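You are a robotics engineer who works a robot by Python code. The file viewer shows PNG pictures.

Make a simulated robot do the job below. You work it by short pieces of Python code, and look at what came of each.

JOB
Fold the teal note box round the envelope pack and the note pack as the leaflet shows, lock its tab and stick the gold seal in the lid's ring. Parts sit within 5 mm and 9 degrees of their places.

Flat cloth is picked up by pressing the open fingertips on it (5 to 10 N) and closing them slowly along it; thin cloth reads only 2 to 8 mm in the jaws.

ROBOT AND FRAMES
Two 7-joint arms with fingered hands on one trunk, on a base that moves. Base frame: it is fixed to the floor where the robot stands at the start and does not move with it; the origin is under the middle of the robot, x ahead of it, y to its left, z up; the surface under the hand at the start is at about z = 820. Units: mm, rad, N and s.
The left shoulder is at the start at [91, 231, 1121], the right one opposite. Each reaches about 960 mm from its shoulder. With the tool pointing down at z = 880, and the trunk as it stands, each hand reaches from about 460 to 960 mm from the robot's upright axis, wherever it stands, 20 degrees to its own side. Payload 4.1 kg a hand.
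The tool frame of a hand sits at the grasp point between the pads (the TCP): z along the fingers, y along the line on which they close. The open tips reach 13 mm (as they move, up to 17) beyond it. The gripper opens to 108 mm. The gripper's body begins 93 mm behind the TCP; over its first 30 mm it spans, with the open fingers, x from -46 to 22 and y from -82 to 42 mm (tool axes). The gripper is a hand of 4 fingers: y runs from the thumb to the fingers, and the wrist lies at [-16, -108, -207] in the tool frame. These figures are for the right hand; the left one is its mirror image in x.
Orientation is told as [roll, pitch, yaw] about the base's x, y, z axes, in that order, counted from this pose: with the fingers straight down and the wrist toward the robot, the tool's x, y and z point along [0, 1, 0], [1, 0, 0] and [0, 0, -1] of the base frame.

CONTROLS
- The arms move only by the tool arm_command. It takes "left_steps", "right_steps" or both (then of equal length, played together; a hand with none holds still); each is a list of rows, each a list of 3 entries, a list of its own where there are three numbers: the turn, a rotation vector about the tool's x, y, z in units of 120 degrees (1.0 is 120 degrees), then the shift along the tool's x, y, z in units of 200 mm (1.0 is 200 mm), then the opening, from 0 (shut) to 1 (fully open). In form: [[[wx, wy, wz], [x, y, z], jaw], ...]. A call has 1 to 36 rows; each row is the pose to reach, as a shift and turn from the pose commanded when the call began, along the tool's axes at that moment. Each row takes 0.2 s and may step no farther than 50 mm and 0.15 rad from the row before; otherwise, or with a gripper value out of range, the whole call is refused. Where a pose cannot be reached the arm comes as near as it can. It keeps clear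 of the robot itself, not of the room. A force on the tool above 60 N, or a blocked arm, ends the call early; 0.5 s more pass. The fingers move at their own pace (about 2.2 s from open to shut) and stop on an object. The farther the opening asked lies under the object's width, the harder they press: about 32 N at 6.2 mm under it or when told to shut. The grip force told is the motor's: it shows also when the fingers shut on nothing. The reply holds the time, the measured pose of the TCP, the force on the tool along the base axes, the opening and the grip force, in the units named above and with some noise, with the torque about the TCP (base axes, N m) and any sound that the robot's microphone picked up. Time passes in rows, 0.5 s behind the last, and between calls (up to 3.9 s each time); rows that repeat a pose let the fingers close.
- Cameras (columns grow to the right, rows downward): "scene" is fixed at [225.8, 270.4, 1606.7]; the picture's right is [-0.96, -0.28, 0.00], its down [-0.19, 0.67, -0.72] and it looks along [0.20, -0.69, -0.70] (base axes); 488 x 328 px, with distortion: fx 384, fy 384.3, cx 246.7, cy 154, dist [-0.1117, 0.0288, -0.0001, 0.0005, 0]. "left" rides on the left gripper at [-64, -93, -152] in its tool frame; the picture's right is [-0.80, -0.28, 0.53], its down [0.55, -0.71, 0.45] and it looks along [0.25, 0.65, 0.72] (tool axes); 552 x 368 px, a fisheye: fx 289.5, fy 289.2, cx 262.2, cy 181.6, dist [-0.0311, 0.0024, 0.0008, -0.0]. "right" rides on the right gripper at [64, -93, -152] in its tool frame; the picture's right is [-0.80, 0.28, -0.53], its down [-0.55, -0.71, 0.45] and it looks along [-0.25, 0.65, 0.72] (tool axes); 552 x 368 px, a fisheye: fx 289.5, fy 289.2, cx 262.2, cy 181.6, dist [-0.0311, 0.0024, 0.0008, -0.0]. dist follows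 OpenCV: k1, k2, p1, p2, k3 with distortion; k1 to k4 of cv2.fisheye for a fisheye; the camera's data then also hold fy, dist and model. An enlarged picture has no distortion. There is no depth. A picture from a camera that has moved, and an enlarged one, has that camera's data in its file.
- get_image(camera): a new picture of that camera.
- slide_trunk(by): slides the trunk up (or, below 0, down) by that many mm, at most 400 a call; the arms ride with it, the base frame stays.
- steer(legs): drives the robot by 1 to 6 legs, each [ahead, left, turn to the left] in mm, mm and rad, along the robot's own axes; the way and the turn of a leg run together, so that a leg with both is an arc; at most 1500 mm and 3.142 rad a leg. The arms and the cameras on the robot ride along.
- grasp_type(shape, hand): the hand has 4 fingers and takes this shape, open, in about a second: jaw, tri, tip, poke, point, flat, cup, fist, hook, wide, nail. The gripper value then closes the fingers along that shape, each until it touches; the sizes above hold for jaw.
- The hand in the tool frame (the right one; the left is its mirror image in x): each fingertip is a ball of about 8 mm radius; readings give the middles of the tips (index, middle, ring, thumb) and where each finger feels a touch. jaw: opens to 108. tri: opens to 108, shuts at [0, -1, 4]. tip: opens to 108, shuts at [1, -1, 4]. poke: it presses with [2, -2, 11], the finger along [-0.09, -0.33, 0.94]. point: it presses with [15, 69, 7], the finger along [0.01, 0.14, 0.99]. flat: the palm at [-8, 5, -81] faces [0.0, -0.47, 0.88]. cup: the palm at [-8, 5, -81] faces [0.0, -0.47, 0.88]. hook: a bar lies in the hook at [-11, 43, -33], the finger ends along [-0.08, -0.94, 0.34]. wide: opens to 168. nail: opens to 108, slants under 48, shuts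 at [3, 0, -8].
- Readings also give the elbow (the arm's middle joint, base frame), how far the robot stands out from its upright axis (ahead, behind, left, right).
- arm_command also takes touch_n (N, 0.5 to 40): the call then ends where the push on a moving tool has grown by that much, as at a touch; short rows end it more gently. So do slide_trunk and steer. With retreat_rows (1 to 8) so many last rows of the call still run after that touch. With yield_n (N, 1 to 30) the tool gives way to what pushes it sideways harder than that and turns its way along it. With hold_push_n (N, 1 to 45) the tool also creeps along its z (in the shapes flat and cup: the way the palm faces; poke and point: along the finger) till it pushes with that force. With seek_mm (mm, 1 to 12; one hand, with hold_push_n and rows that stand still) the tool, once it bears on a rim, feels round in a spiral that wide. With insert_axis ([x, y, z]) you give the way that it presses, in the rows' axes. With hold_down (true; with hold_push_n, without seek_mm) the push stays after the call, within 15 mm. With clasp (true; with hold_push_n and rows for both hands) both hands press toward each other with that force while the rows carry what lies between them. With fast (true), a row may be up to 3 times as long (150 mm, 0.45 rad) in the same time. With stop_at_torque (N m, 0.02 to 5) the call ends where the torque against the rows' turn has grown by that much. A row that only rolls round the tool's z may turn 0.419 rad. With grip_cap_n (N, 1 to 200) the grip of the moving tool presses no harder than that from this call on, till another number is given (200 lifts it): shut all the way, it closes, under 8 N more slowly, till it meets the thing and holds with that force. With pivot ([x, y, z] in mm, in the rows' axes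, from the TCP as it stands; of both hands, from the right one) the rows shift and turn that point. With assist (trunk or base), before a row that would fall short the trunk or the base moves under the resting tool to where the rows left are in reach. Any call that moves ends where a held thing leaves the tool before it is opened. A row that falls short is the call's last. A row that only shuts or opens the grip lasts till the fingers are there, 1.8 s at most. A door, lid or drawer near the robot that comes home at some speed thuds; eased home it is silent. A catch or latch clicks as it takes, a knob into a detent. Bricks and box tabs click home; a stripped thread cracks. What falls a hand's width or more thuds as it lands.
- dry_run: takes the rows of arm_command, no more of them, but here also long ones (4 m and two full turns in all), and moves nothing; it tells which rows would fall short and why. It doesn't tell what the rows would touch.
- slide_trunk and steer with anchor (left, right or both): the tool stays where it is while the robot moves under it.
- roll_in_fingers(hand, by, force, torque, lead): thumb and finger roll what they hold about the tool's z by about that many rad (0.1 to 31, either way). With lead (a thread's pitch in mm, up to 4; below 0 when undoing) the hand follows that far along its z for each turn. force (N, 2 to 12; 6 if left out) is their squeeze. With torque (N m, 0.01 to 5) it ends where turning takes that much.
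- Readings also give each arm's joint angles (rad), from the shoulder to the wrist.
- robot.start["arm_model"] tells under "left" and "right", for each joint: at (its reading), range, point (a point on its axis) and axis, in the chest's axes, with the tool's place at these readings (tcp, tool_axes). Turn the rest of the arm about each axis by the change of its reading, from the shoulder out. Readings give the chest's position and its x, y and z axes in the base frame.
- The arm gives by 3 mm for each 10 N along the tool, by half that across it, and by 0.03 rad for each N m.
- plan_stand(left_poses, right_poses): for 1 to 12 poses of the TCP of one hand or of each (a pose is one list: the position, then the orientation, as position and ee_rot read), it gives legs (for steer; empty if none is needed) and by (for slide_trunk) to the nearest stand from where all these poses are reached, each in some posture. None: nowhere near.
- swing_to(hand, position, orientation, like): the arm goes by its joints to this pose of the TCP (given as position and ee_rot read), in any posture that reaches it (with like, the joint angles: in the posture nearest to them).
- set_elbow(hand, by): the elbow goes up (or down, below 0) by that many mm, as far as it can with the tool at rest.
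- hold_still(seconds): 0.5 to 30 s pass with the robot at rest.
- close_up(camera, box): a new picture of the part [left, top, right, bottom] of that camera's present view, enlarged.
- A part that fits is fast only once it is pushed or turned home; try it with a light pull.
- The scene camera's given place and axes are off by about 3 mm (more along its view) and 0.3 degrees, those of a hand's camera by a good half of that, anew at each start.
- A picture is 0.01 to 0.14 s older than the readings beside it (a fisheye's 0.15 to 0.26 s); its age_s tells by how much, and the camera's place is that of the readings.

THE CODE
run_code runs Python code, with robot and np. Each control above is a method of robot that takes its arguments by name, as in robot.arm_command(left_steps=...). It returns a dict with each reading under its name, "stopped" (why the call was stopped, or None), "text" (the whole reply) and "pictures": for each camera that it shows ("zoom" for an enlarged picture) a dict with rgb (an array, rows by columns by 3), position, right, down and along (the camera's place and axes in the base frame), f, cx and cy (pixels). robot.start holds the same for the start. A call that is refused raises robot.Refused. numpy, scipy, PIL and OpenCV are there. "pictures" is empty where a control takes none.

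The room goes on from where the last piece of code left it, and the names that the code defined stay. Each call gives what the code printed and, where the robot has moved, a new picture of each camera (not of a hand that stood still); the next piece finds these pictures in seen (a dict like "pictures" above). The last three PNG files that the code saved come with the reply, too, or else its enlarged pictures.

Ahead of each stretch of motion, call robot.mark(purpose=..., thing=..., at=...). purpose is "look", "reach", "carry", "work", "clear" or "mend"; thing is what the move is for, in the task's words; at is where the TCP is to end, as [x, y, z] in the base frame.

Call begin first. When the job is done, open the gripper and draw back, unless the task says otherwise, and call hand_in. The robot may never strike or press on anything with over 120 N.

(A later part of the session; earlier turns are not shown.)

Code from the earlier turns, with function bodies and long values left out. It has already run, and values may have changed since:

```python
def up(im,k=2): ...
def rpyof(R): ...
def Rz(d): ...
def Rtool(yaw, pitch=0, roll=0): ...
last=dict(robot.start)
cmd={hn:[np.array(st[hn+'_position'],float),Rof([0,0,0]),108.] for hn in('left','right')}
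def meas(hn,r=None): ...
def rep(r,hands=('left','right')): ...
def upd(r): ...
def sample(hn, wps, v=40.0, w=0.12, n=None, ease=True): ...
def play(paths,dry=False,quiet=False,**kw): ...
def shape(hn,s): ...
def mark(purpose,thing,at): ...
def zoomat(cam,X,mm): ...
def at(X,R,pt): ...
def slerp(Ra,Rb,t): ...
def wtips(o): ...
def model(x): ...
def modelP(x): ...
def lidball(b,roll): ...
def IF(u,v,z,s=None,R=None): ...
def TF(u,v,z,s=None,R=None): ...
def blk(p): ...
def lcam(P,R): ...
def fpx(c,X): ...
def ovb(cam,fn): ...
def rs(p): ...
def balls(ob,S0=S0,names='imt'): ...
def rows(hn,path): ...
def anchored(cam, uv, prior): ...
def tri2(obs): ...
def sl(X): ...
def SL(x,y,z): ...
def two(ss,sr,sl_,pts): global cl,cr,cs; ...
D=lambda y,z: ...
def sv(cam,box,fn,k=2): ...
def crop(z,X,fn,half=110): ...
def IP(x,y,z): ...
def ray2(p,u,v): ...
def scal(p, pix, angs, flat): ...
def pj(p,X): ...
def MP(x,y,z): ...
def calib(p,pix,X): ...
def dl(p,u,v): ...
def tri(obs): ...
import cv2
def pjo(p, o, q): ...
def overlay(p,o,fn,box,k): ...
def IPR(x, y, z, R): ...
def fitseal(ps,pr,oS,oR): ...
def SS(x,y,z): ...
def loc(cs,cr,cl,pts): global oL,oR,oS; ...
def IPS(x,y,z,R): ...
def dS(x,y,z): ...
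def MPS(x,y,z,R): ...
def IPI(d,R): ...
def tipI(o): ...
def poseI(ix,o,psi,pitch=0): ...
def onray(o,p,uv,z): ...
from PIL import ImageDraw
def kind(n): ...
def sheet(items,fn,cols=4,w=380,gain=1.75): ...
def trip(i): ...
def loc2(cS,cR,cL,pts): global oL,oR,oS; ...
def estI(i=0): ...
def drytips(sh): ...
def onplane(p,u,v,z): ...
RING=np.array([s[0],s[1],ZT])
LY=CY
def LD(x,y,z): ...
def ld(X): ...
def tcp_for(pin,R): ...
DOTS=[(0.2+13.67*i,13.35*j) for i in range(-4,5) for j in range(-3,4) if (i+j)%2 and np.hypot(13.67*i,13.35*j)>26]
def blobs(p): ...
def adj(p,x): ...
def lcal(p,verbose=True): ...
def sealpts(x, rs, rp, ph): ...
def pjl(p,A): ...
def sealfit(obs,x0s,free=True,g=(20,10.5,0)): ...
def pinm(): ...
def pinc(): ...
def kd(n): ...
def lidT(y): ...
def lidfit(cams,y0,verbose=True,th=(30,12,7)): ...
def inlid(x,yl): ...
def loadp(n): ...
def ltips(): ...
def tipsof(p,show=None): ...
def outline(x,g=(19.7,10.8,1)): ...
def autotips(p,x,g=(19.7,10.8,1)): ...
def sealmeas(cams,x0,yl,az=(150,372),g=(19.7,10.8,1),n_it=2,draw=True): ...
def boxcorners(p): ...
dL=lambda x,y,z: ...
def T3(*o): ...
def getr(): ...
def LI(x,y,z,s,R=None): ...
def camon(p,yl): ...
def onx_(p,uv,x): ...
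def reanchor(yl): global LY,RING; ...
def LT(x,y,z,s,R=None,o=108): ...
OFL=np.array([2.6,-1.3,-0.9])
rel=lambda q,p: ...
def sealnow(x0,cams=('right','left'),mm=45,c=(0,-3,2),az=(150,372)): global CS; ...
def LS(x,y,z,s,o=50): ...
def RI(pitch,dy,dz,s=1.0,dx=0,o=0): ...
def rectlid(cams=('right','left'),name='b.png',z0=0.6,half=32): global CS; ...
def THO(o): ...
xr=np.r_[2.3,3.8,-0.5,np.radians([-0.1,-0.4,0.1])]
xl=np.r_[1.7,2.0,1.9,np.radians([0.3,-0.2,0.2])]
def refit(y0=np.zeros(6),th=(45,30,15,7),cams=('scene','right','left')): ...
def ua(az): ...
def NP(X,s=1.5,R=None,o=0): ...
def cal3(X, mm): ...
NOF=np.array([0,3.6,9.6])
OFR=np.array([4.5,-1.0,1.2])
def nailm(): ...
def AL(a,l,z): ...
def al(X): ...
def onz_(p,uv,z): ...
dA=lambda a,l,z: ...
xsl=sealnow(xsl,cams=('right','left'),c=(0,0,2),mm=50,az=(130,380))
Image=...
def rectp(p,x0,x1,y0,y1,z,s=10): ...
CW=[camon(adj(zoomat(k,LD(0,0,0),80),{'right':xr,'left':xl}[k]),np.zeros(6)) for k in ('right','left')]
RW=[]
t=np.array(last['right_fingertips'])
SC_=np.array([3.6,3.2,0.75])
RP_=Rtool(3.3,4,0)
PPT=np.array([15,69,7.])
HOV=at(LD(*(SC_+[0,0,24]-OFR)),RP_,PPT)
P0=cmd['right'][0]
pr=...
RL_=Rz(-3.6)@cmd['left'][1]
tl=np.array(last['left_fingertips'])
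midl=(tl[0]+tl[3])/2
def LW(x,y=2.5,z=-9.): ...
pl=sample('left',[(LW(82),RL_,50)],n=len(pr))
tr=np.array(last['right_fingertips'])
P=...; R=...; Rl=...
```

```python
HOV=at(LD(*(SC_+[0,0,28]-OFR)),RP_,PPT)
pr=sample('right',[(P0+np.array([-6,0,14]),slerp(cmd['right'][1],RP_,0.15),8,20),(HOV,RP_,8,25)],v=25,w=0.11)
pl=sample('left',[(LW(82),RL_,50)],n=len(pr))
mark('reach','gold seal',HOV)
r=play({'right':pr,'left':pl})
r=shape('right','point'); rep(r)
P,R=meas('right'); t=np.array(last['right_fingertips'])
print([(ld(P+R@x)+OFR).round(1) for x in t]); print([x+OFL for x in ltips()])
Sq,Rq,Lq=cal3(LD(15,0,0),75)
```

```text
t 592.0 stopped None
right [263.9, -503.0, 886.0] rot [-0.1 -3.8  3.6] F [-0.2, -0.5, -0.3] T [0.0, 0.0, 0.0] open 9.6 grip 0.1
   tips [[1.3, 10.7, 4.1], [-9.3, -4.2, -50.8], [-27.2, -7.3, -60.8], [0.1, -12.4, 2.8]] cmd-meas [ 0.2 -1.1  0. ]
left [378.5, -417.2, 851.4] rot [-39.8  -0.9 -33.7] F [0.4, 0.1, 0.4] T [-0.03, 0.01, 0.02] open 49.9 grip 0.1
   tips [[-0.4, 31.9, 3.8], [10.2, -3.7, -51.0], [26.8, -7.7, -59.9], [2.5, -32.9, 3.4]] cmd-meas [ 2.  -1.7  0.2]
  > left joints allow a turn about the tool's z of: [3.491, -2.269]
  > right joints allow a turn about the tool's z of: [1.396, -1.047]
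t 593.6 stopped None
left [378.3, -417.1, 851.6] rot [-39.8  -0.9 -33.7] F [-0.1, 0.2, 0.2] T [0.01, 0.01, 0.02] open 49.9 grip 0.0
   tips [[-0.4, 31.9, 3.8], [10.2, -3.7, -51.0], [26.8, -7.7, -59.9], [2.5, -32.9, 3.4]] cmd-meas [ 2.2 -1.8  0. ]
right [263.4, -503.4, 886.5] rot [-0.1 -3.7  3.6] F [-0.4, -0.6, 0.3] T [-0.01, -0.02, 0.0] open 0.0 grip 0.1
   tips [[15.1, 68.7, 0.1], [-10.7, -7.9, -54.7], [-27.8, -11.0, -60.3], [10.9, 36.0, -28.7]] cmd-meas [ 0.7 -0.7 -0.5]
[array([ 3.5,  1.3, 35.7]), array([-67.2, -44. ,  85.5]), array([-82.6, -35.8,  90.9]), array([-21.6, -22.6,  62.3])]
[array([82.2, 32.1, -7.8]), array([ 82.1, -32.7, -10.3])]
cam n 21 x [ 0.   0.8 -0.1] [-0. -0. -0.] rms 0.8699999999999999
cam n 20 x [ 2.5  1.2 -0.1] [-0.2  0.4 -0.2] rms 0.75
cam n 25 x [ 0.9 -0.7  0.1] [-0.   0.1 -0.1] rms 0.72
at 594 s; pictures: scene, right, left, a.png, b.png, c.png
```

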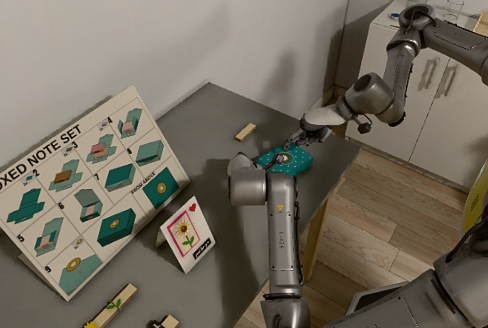

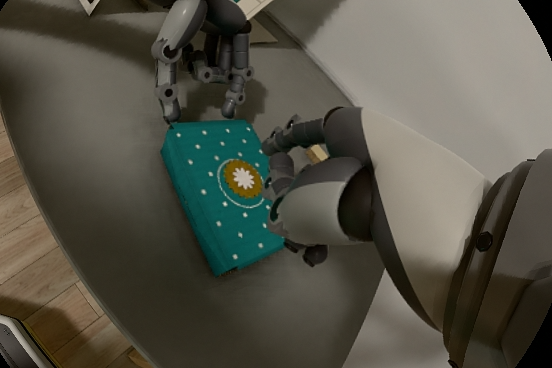

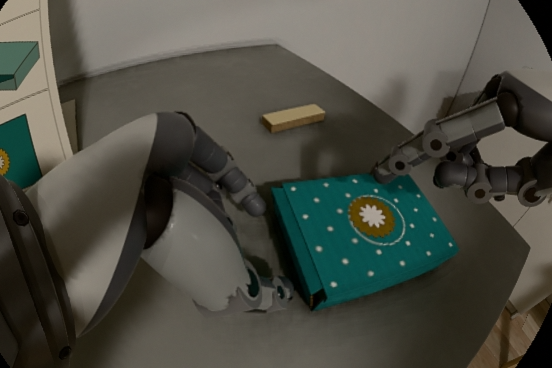

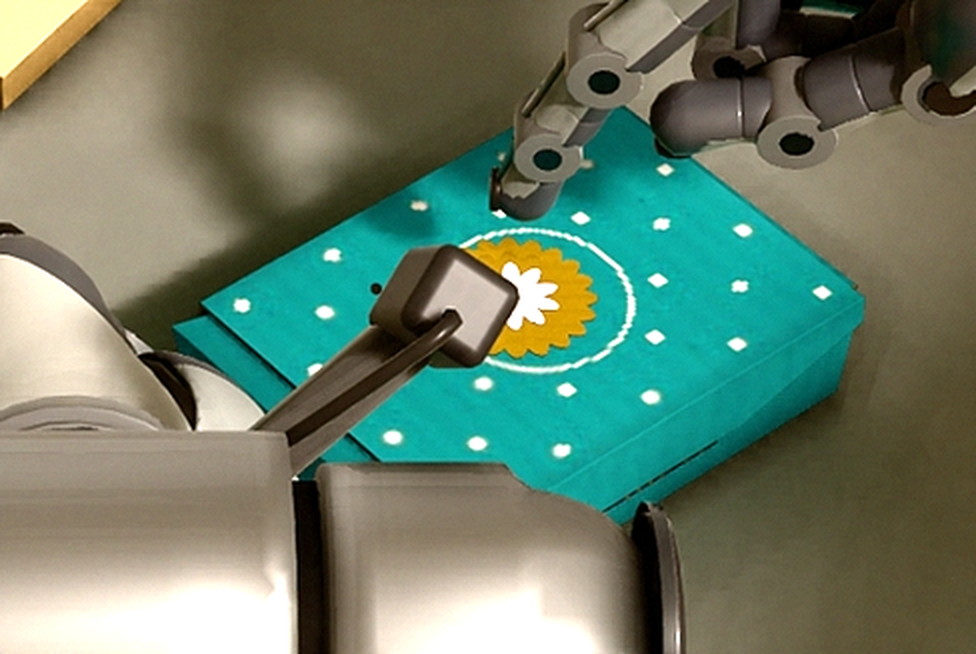

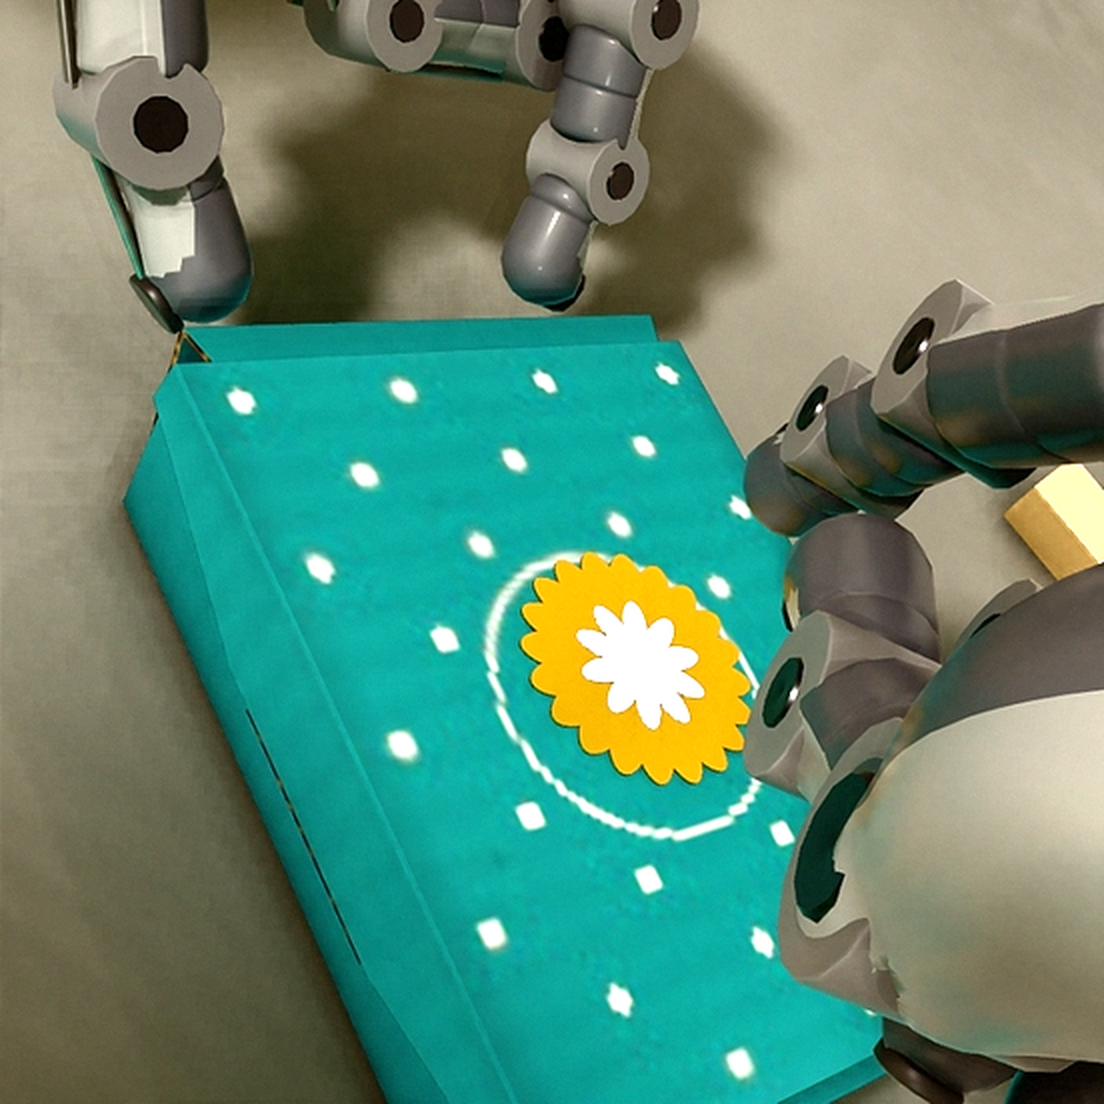

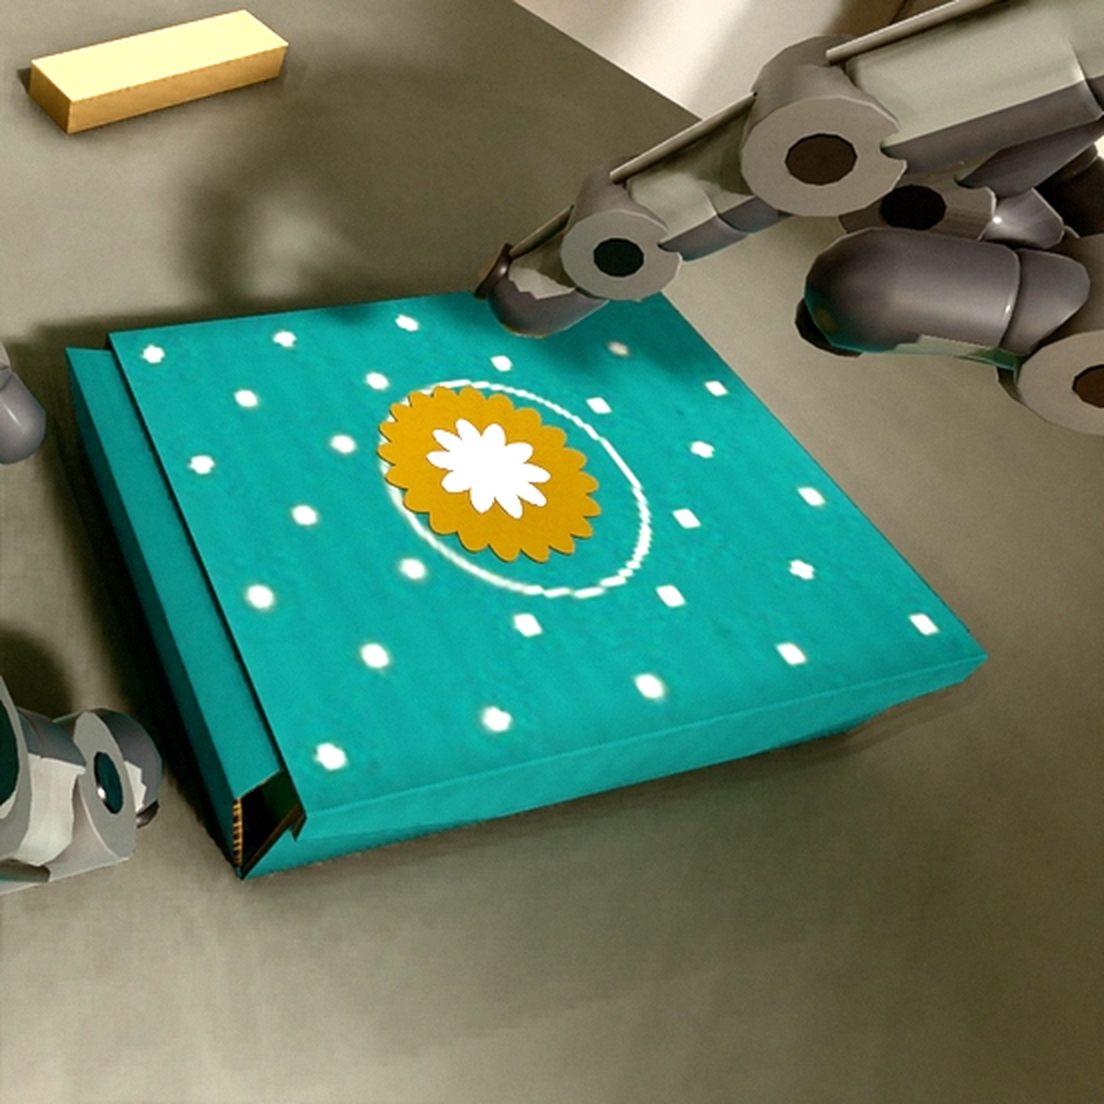

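```python
print('index',T3((Sq,(527,188)),(Rq,(795,484)),(Lq,(536,290))))
print('seal',T3((Rq,(640,663)),(Lq,(488,468))))
print('left wall top back corner',T3((Rq,(653,316)),(Lq,(66,349))),'front corner',T3((Rq,(184,329)),(Lq,(236,795))))
print('left index',T3((Rq,(543,262)),(Lq,(2,420))))
x=sealnow(xsl,cams=('right','left'),c=(0,0,2),mm=50,az=(130,380))
```

```text
index (array([ 7.9,  3.9, 40.7]), np.float64(4.9))
seal (array([4. , 2.8, 0.9]), np.float64(0.0))
left wall top back corner (array([69.8, 48. , -3.6]), np.float64(0.3)) front corner (array([ 69.5, -41.4,  -3. ]), np.float64(0.0))
left index (array([85.5, 35. , -7.7]), np.float64(0.4))
cam n 17 x [ 2.5  1.1 -0.2] [-0.2  0.4 -0.2] rms 0.8999999999999999
cam n 23 x [ 0.8 -0.6  0.2] [-0.   0.1 -0.1] rms 0.8250000000000001
n [(13, 6), (13, 6)] rms 0.96 centre [3.8 3.2 0.6] in lid: centre,tilt,az,spin (array([3.8, 3.2, 0.6]), np.float64(0.8), 77, np.float64(-16.0))
pinch [-55.3 -41.   27.9] hub to pinch [-59.  -44.1  27.3] 78.6
at 594 s; pictures: d.png
```

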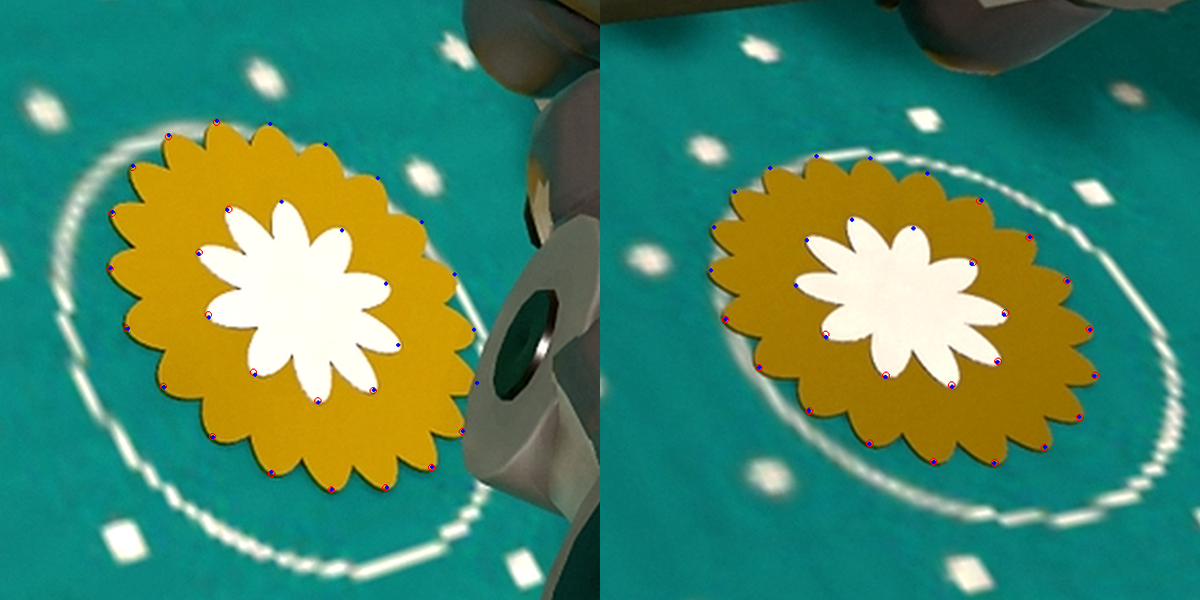

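```python
print(T3((Rq,(795,484)),(Lq,(536,290))),T3((Sq,(527,188)),(Lq,(536,290))),T3((Sq,(527,188)),(Rq,(795,484))))
P,R=meas('right'); t=np.array(last['right_fingertips']); Bi=ld(P+R@t[0])+OFR
ims=[]
for p in (Sq,Rq,Lq):
    im=Image.fromarray(up(np.clip(p['rgb']*2.4,0,255).astype(np.uint8),2)); d=ImageDraw.Draw(im)
    X=LD(*Bi); u,v=pj(p,X); rr=8*2*p['f']/np.dot(X-p['position'],p['along'])
    d.ellipse([u-rr,v-rr,u+rr,v+rr],outline=(255,0,0)); print(u,v,rr,ld(p['position']).round(0))
    ims.append(np.array(im.crop((u-3*rr,v-3*rr,u+3*rr,v+3*rr)).resize((500,500),Image.LANCZOS)))
Image.fromarray(np.hstack(ims)).save('d.png')
```

```text
(array([ 8.9,  8.1, 39.6]), np.float64(0.7)) (array([ 8.3,  3.2, 40.7]), np.float64(4.6)) (array([ 6.7, -0.2, 42.8]), np.float64(2.2))
528.4298230076389 191.3517800473234 35.15729189628883 [ 549. -526.  750.]
767.1029873539667 537.4630528044119 60.42219809286406 [ -66. -160.  175.]
579.0100070647868 338.3679756149003 51.076462923853136 [128. -95. 154.]
at 594 s; pictures: d.png
```

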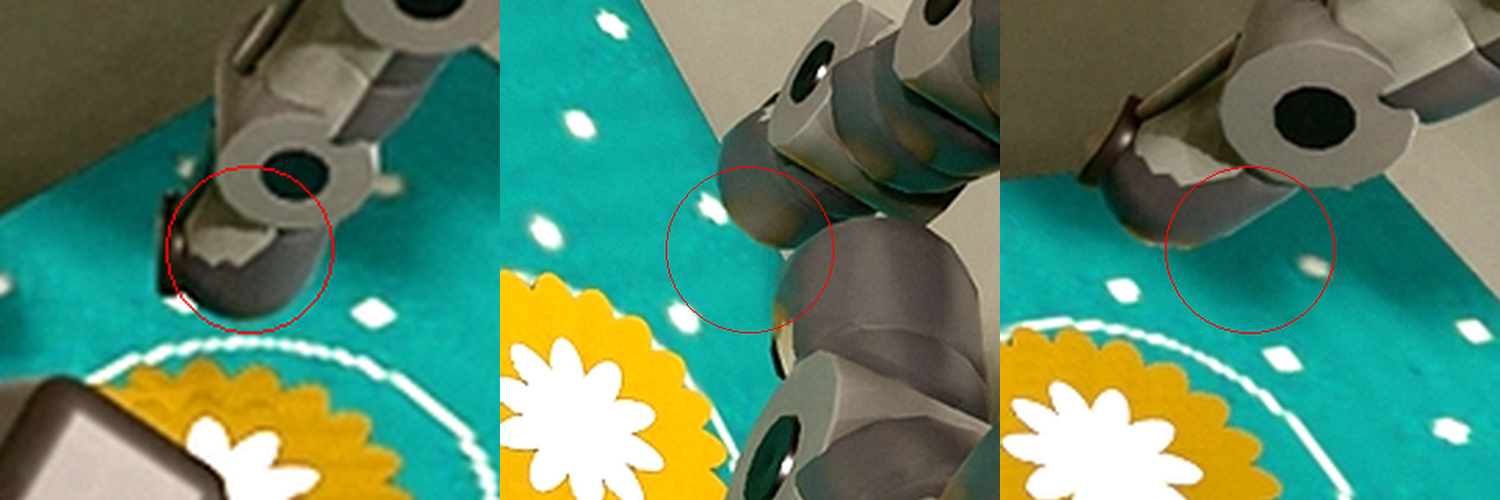

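```python
r=robot.get_image(camera='right'); print(r['text'][:1500])
Sq,Rq,Lq=cal3(LD(4,3,25),40)
if 'right_fingertips' in r: upd(r)
P,R=meas('right'); t=np.array(last['right_fingertips']); Bi=ld(P+R@t[0])+OFR; print(Bi)
ims=[]
for p in (Sq,Rq,Lq):
    im=Image.fromarray(up(np.clip(p['rgb']*2.4,0,255).astype(np.uint8),2)); d=ImageDraw.Draw(im)
    X=LD(*Bi); u,v=pj(p,X); rr=8*2*p['f']/np.dot(X-p['position'],p['along'])
    d.ellipse([u-rr,v-rr,u+rr,v+rr],outline=(255,0,0)); print(u,v,rr)
    ims.append(np.array(im.crop((u-3*rr,v-3*rr,u+3*rr,v+3*rr)).resize((500,500),Image.LANCZOS)))
Image.fromarray(np.hstack(ims)).save('d.png')
```

```text
taken
cam n 21 x [ 0.1  0.9 -0.1] [-0. -0. -0.] rms 0.8699999999999999
cam n 21 x [ 2.5  1.2 -0.1] [-0.2  0.4 -0.2] rms 0.735
cam n 25 x [ 0.9 -0.7  0.1] [-0.   0.1 -0.1] rms 0.72
[ 3.5  1.3 35.7]
499.61917579750946 272.94915012265386 66.87649324988294
647.8519210590141 560.3929458018308 112.69991822044143
589.6439044159524 486.710296859358 98.02511069516046
at 594 s; pictures: b.png, c.png, d.png
```

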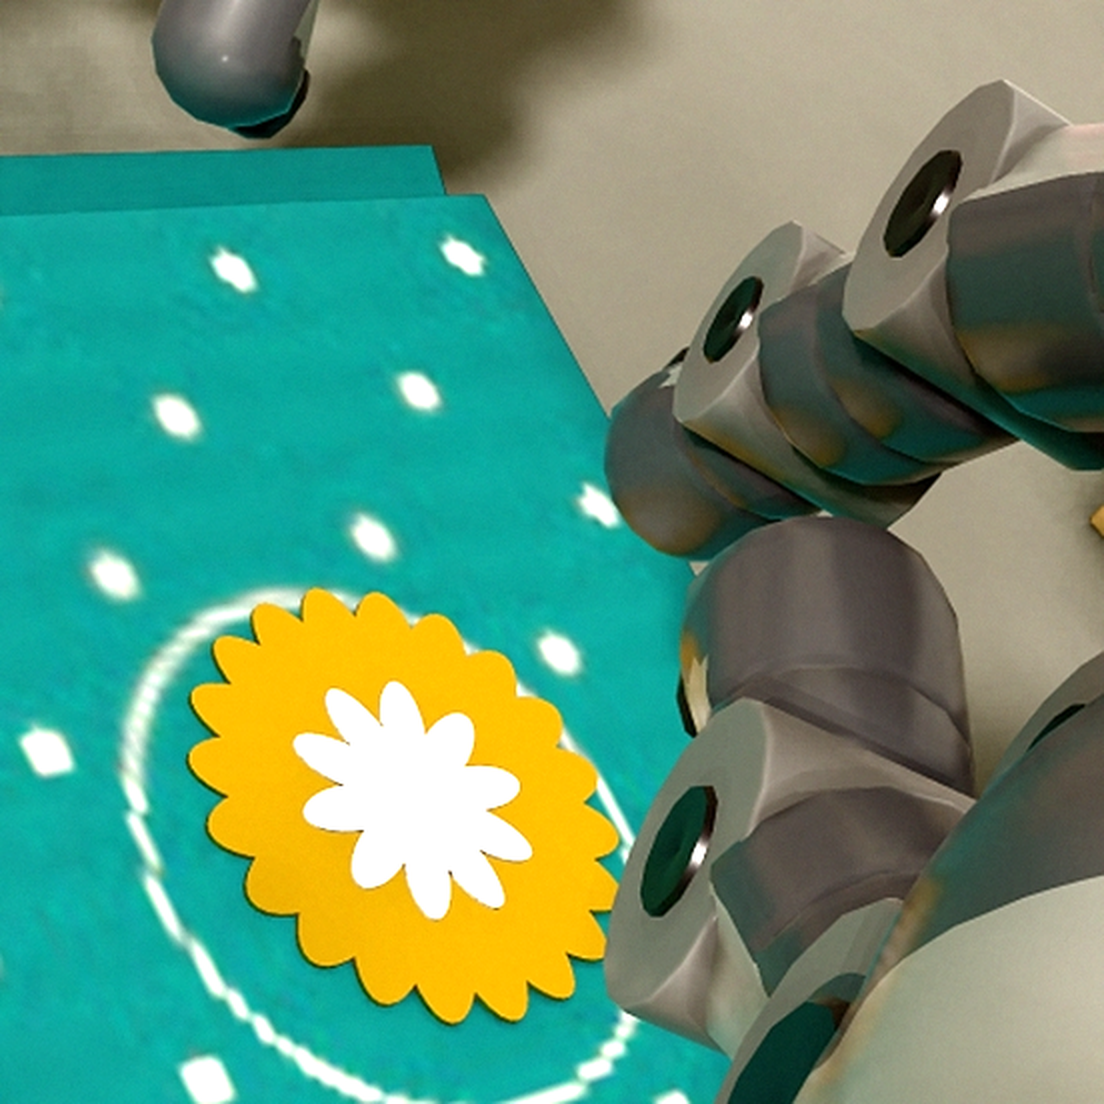

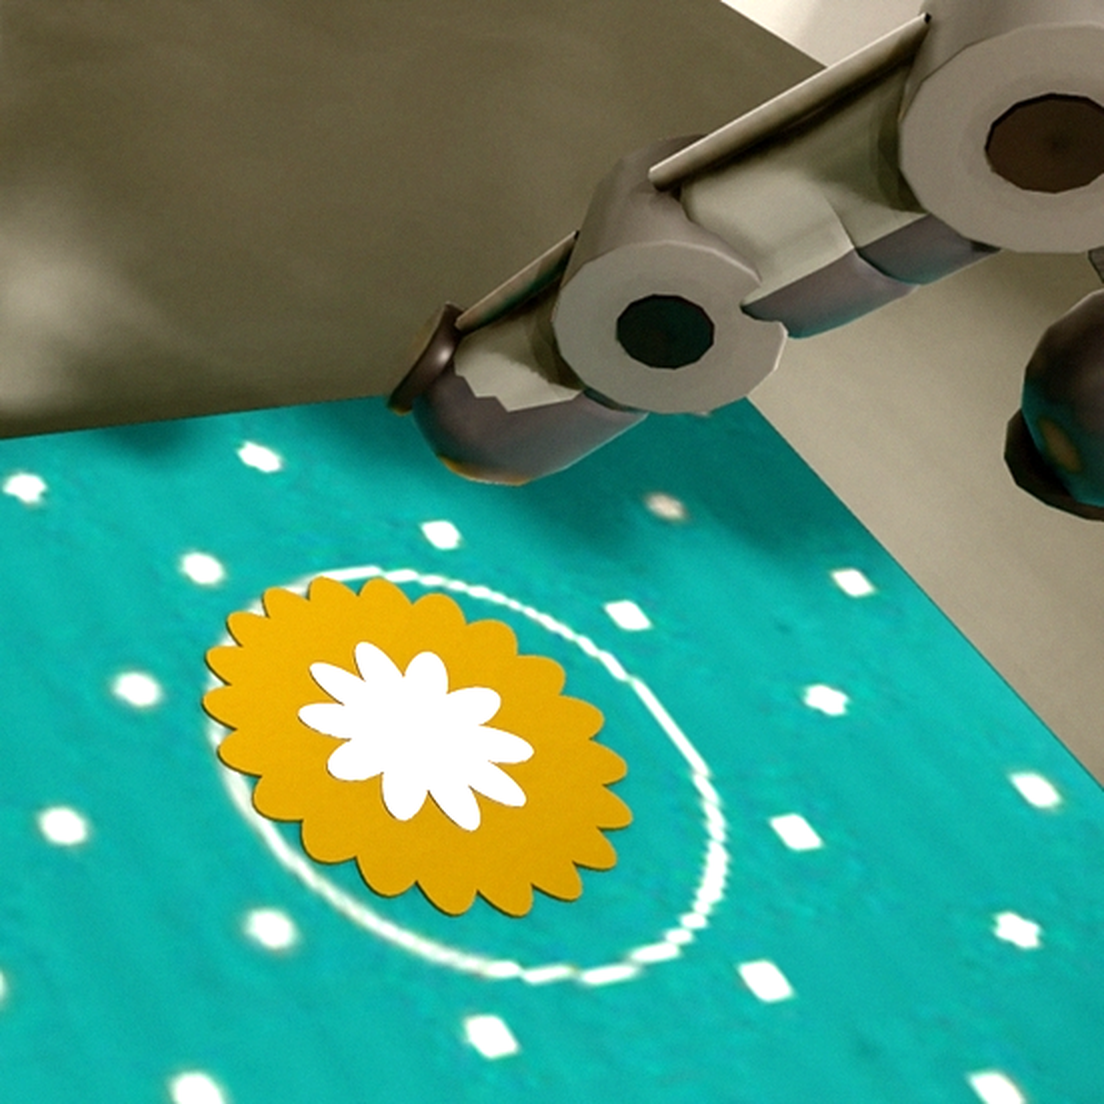

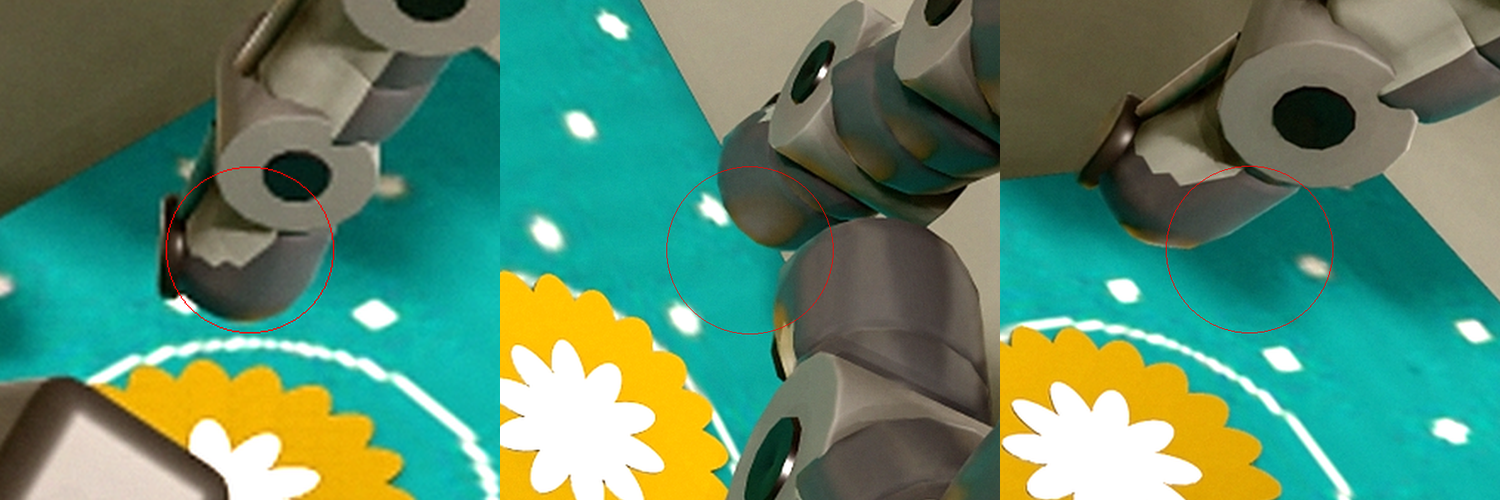

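```python
P,R=meas('right'); t=np.array(last['right_fingertips']); Bi=ld(P+R@t[0])+OFR
d=LD(3.8,3.2,0.6+8-2.5)-LD(*Bi)
Pc=cmd['right'][0].copy(); tgt=Pc+d
mark('work','gold seal',tgt)
path=sample('right',[(Pc+np.array([d[0],d[1],d[2]*0.5]),None,108,5),(tgt,None,108,3.5)],ease=False)
r=play({'right':path},touch_n=2.5)
P,R=meas('right'); t=np.array(last['right_fingertips']); print('ball',(ld(P+R@t[0])+OFR).round(1))
if r['stopped'] and 'touch' in str(r['stopped']).lower():
    r=play({'right':[tuple(cmd['right'])]*8},hold_push_n=10,hold_down=True)
    P,R=meas('right'); t=np.array(last['right_fingertips']); print('ball',(ld(P+R@t[0])+OFR).round(1))
Sq,Rq,Lq=cal3(LD(15,0,0),75)
```

```text
t 595.7 stopped None
right [266.3, -505.2, 857.5] rot [-0.1 -3.8  3.6] F [-0.7, -0.5, 0.9] T [0.02, -0.03, 0.01] open 0.0 grip 0.0
   tips [[14.9, 67.7, 0.0], [-11.0, -6.8, -60.7], [-26.5, -11.0, -66.7], [10.8, 34.3, -28.6]] cmd-meas [-0.5  0.2 -1.1]
  > right_touch: [[14.7, 68.7, 6.1], -, -, -]
  > right joints allow a turn about the tool's z of: [1.396, -1.396]
ball [3.  4.1 6.9]
cam n 19 x [1.  0.6 1. ] [ 0.   0.  -0.1] rms 0.795
cam n 16 x [ 3.  -0.1 -0.5] [-0.1  0.5 -0.2] rms 0.705
cam n 23 x [ 1.1 -0.7  0. ] [-0.1  0.1 -0.1] rms 0.75
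at 596 s; pictures: scene, right, a.png, b.png, c.png
```

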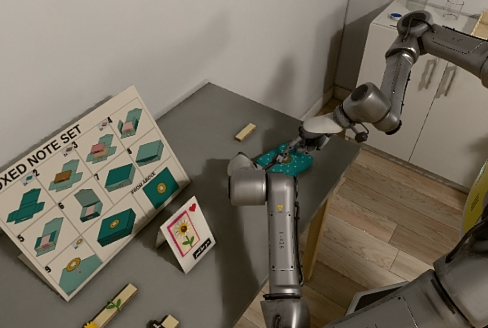

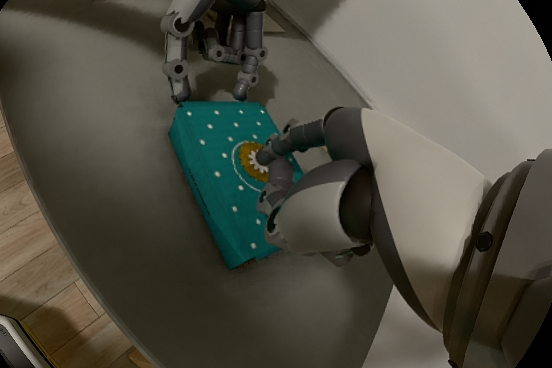

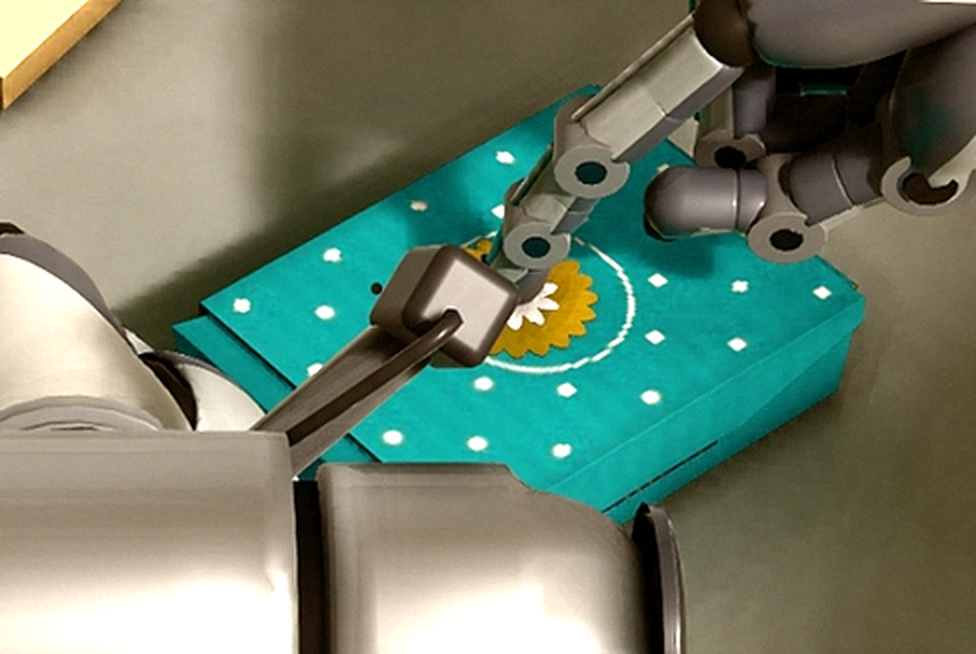

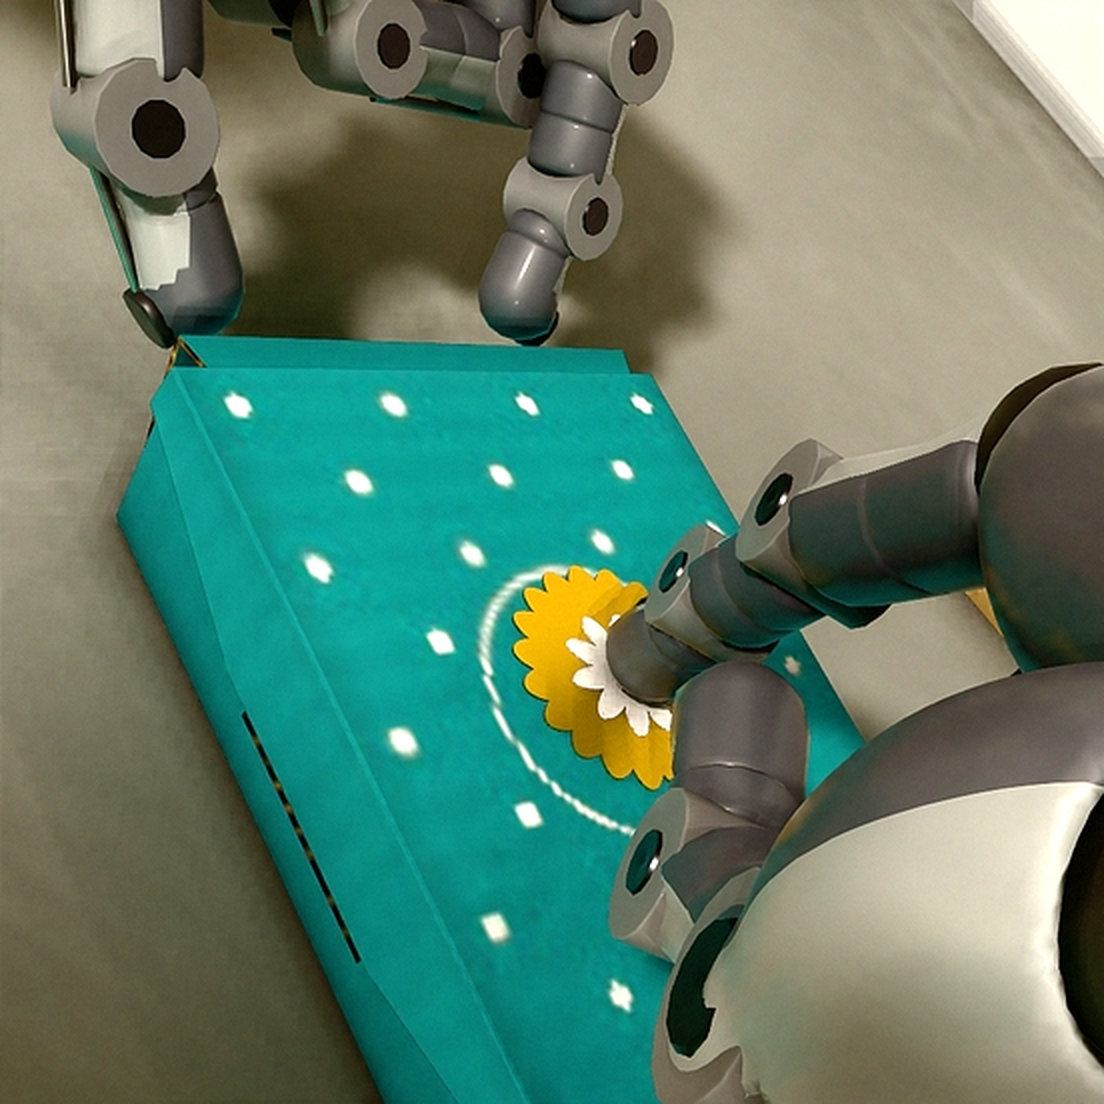

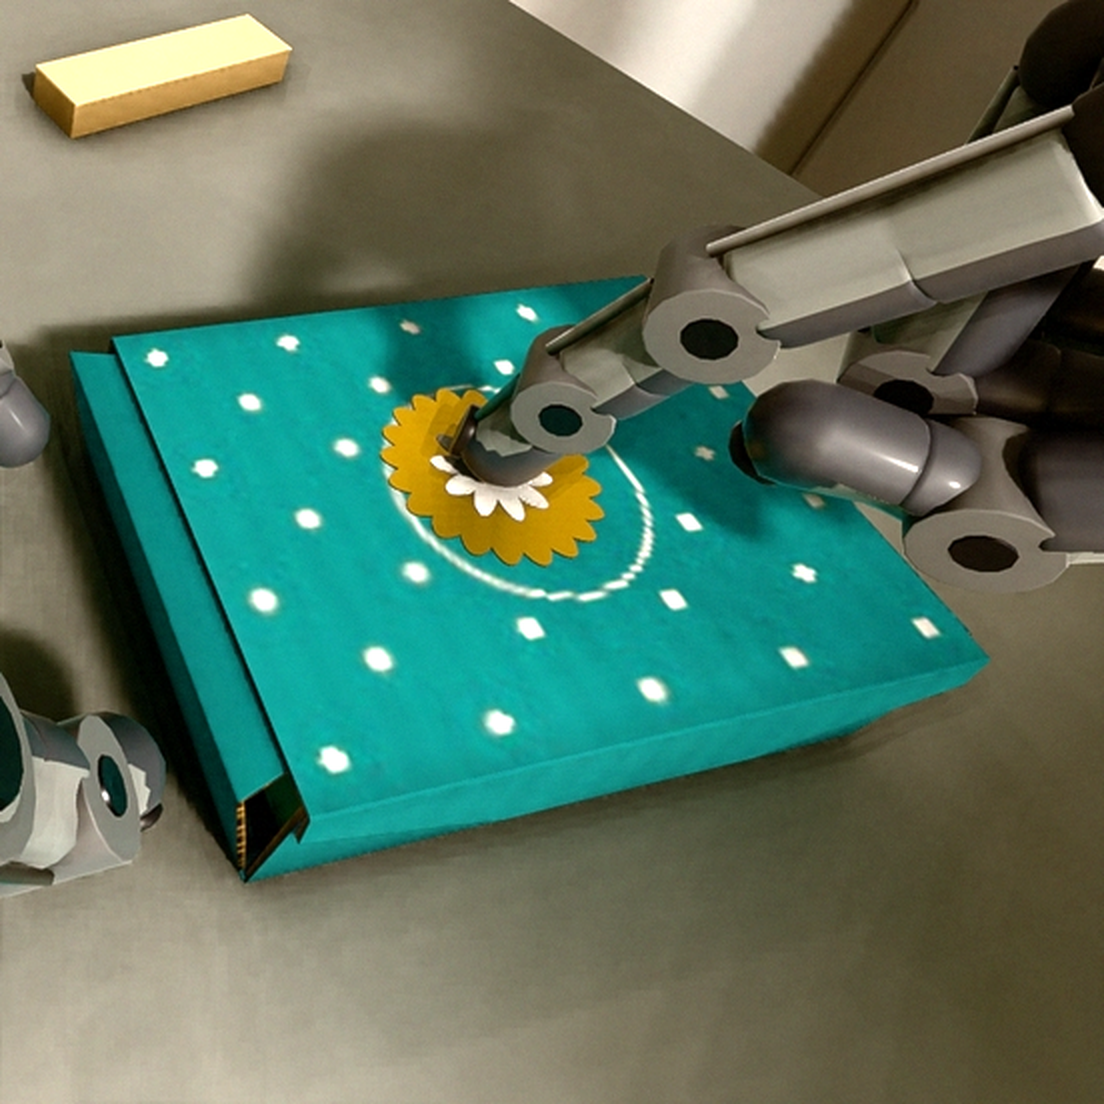

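```python
mark('work','gold seal',meas('right')[0]-[0,0,2])
r=play({'right':[tuple(cmd['right'])]*8},hold_push_n=9,hold_down=True)
P,R=meas('right'); t=np.array(last['right_fingertips']); print('ball',(ld(P+R@t[0])+OFR).round(1))
Sq,Rq,Lq=cal3(LD(15,0,0),75)
```

```text
t 597.5 stopped None
right [266.0, -505.2, 854.9] rot [ 0.2 -4.9  3.7] F [-2.9, -0.9, 7.2] T [0.14, -0.53, 0.04] open 0.0 grip 0.0
   tips [[14.9, 67.7, 0.0], [-11.0, -6.8, -60.7], [-26.5, -11.0, -66.7], [10.8, 34.3, -28.6]] cmd-meas [0. 0. 0.]
  > left_mean force: [0.06, -0.13, -0.01]
  > right_mean force: [-2.2, -0.16, 6.07]
  > right_still pressing with: 9
  > right_touch: [[16.3, 69.2, 4.9], -, -, -]
  > right joints allow a turn about the tool's z of: [1.396, -1.396]
ball [2.8 3.6 5.7]
cam n 17 x [-0.   0.2  0.9] [0. 0. 0.] rms 0.44999999999999996
cam n 16 x [3.2 0.5 0.3] [-0.1  0.6 -0.2] rms 0.705
cam n 22 x [1.  0.1 0.8] [ 0.1  0.2 -0.2] rms 0.6900000000000001
at 598 s; pictures: scene, a.png, b.png, c.png
```

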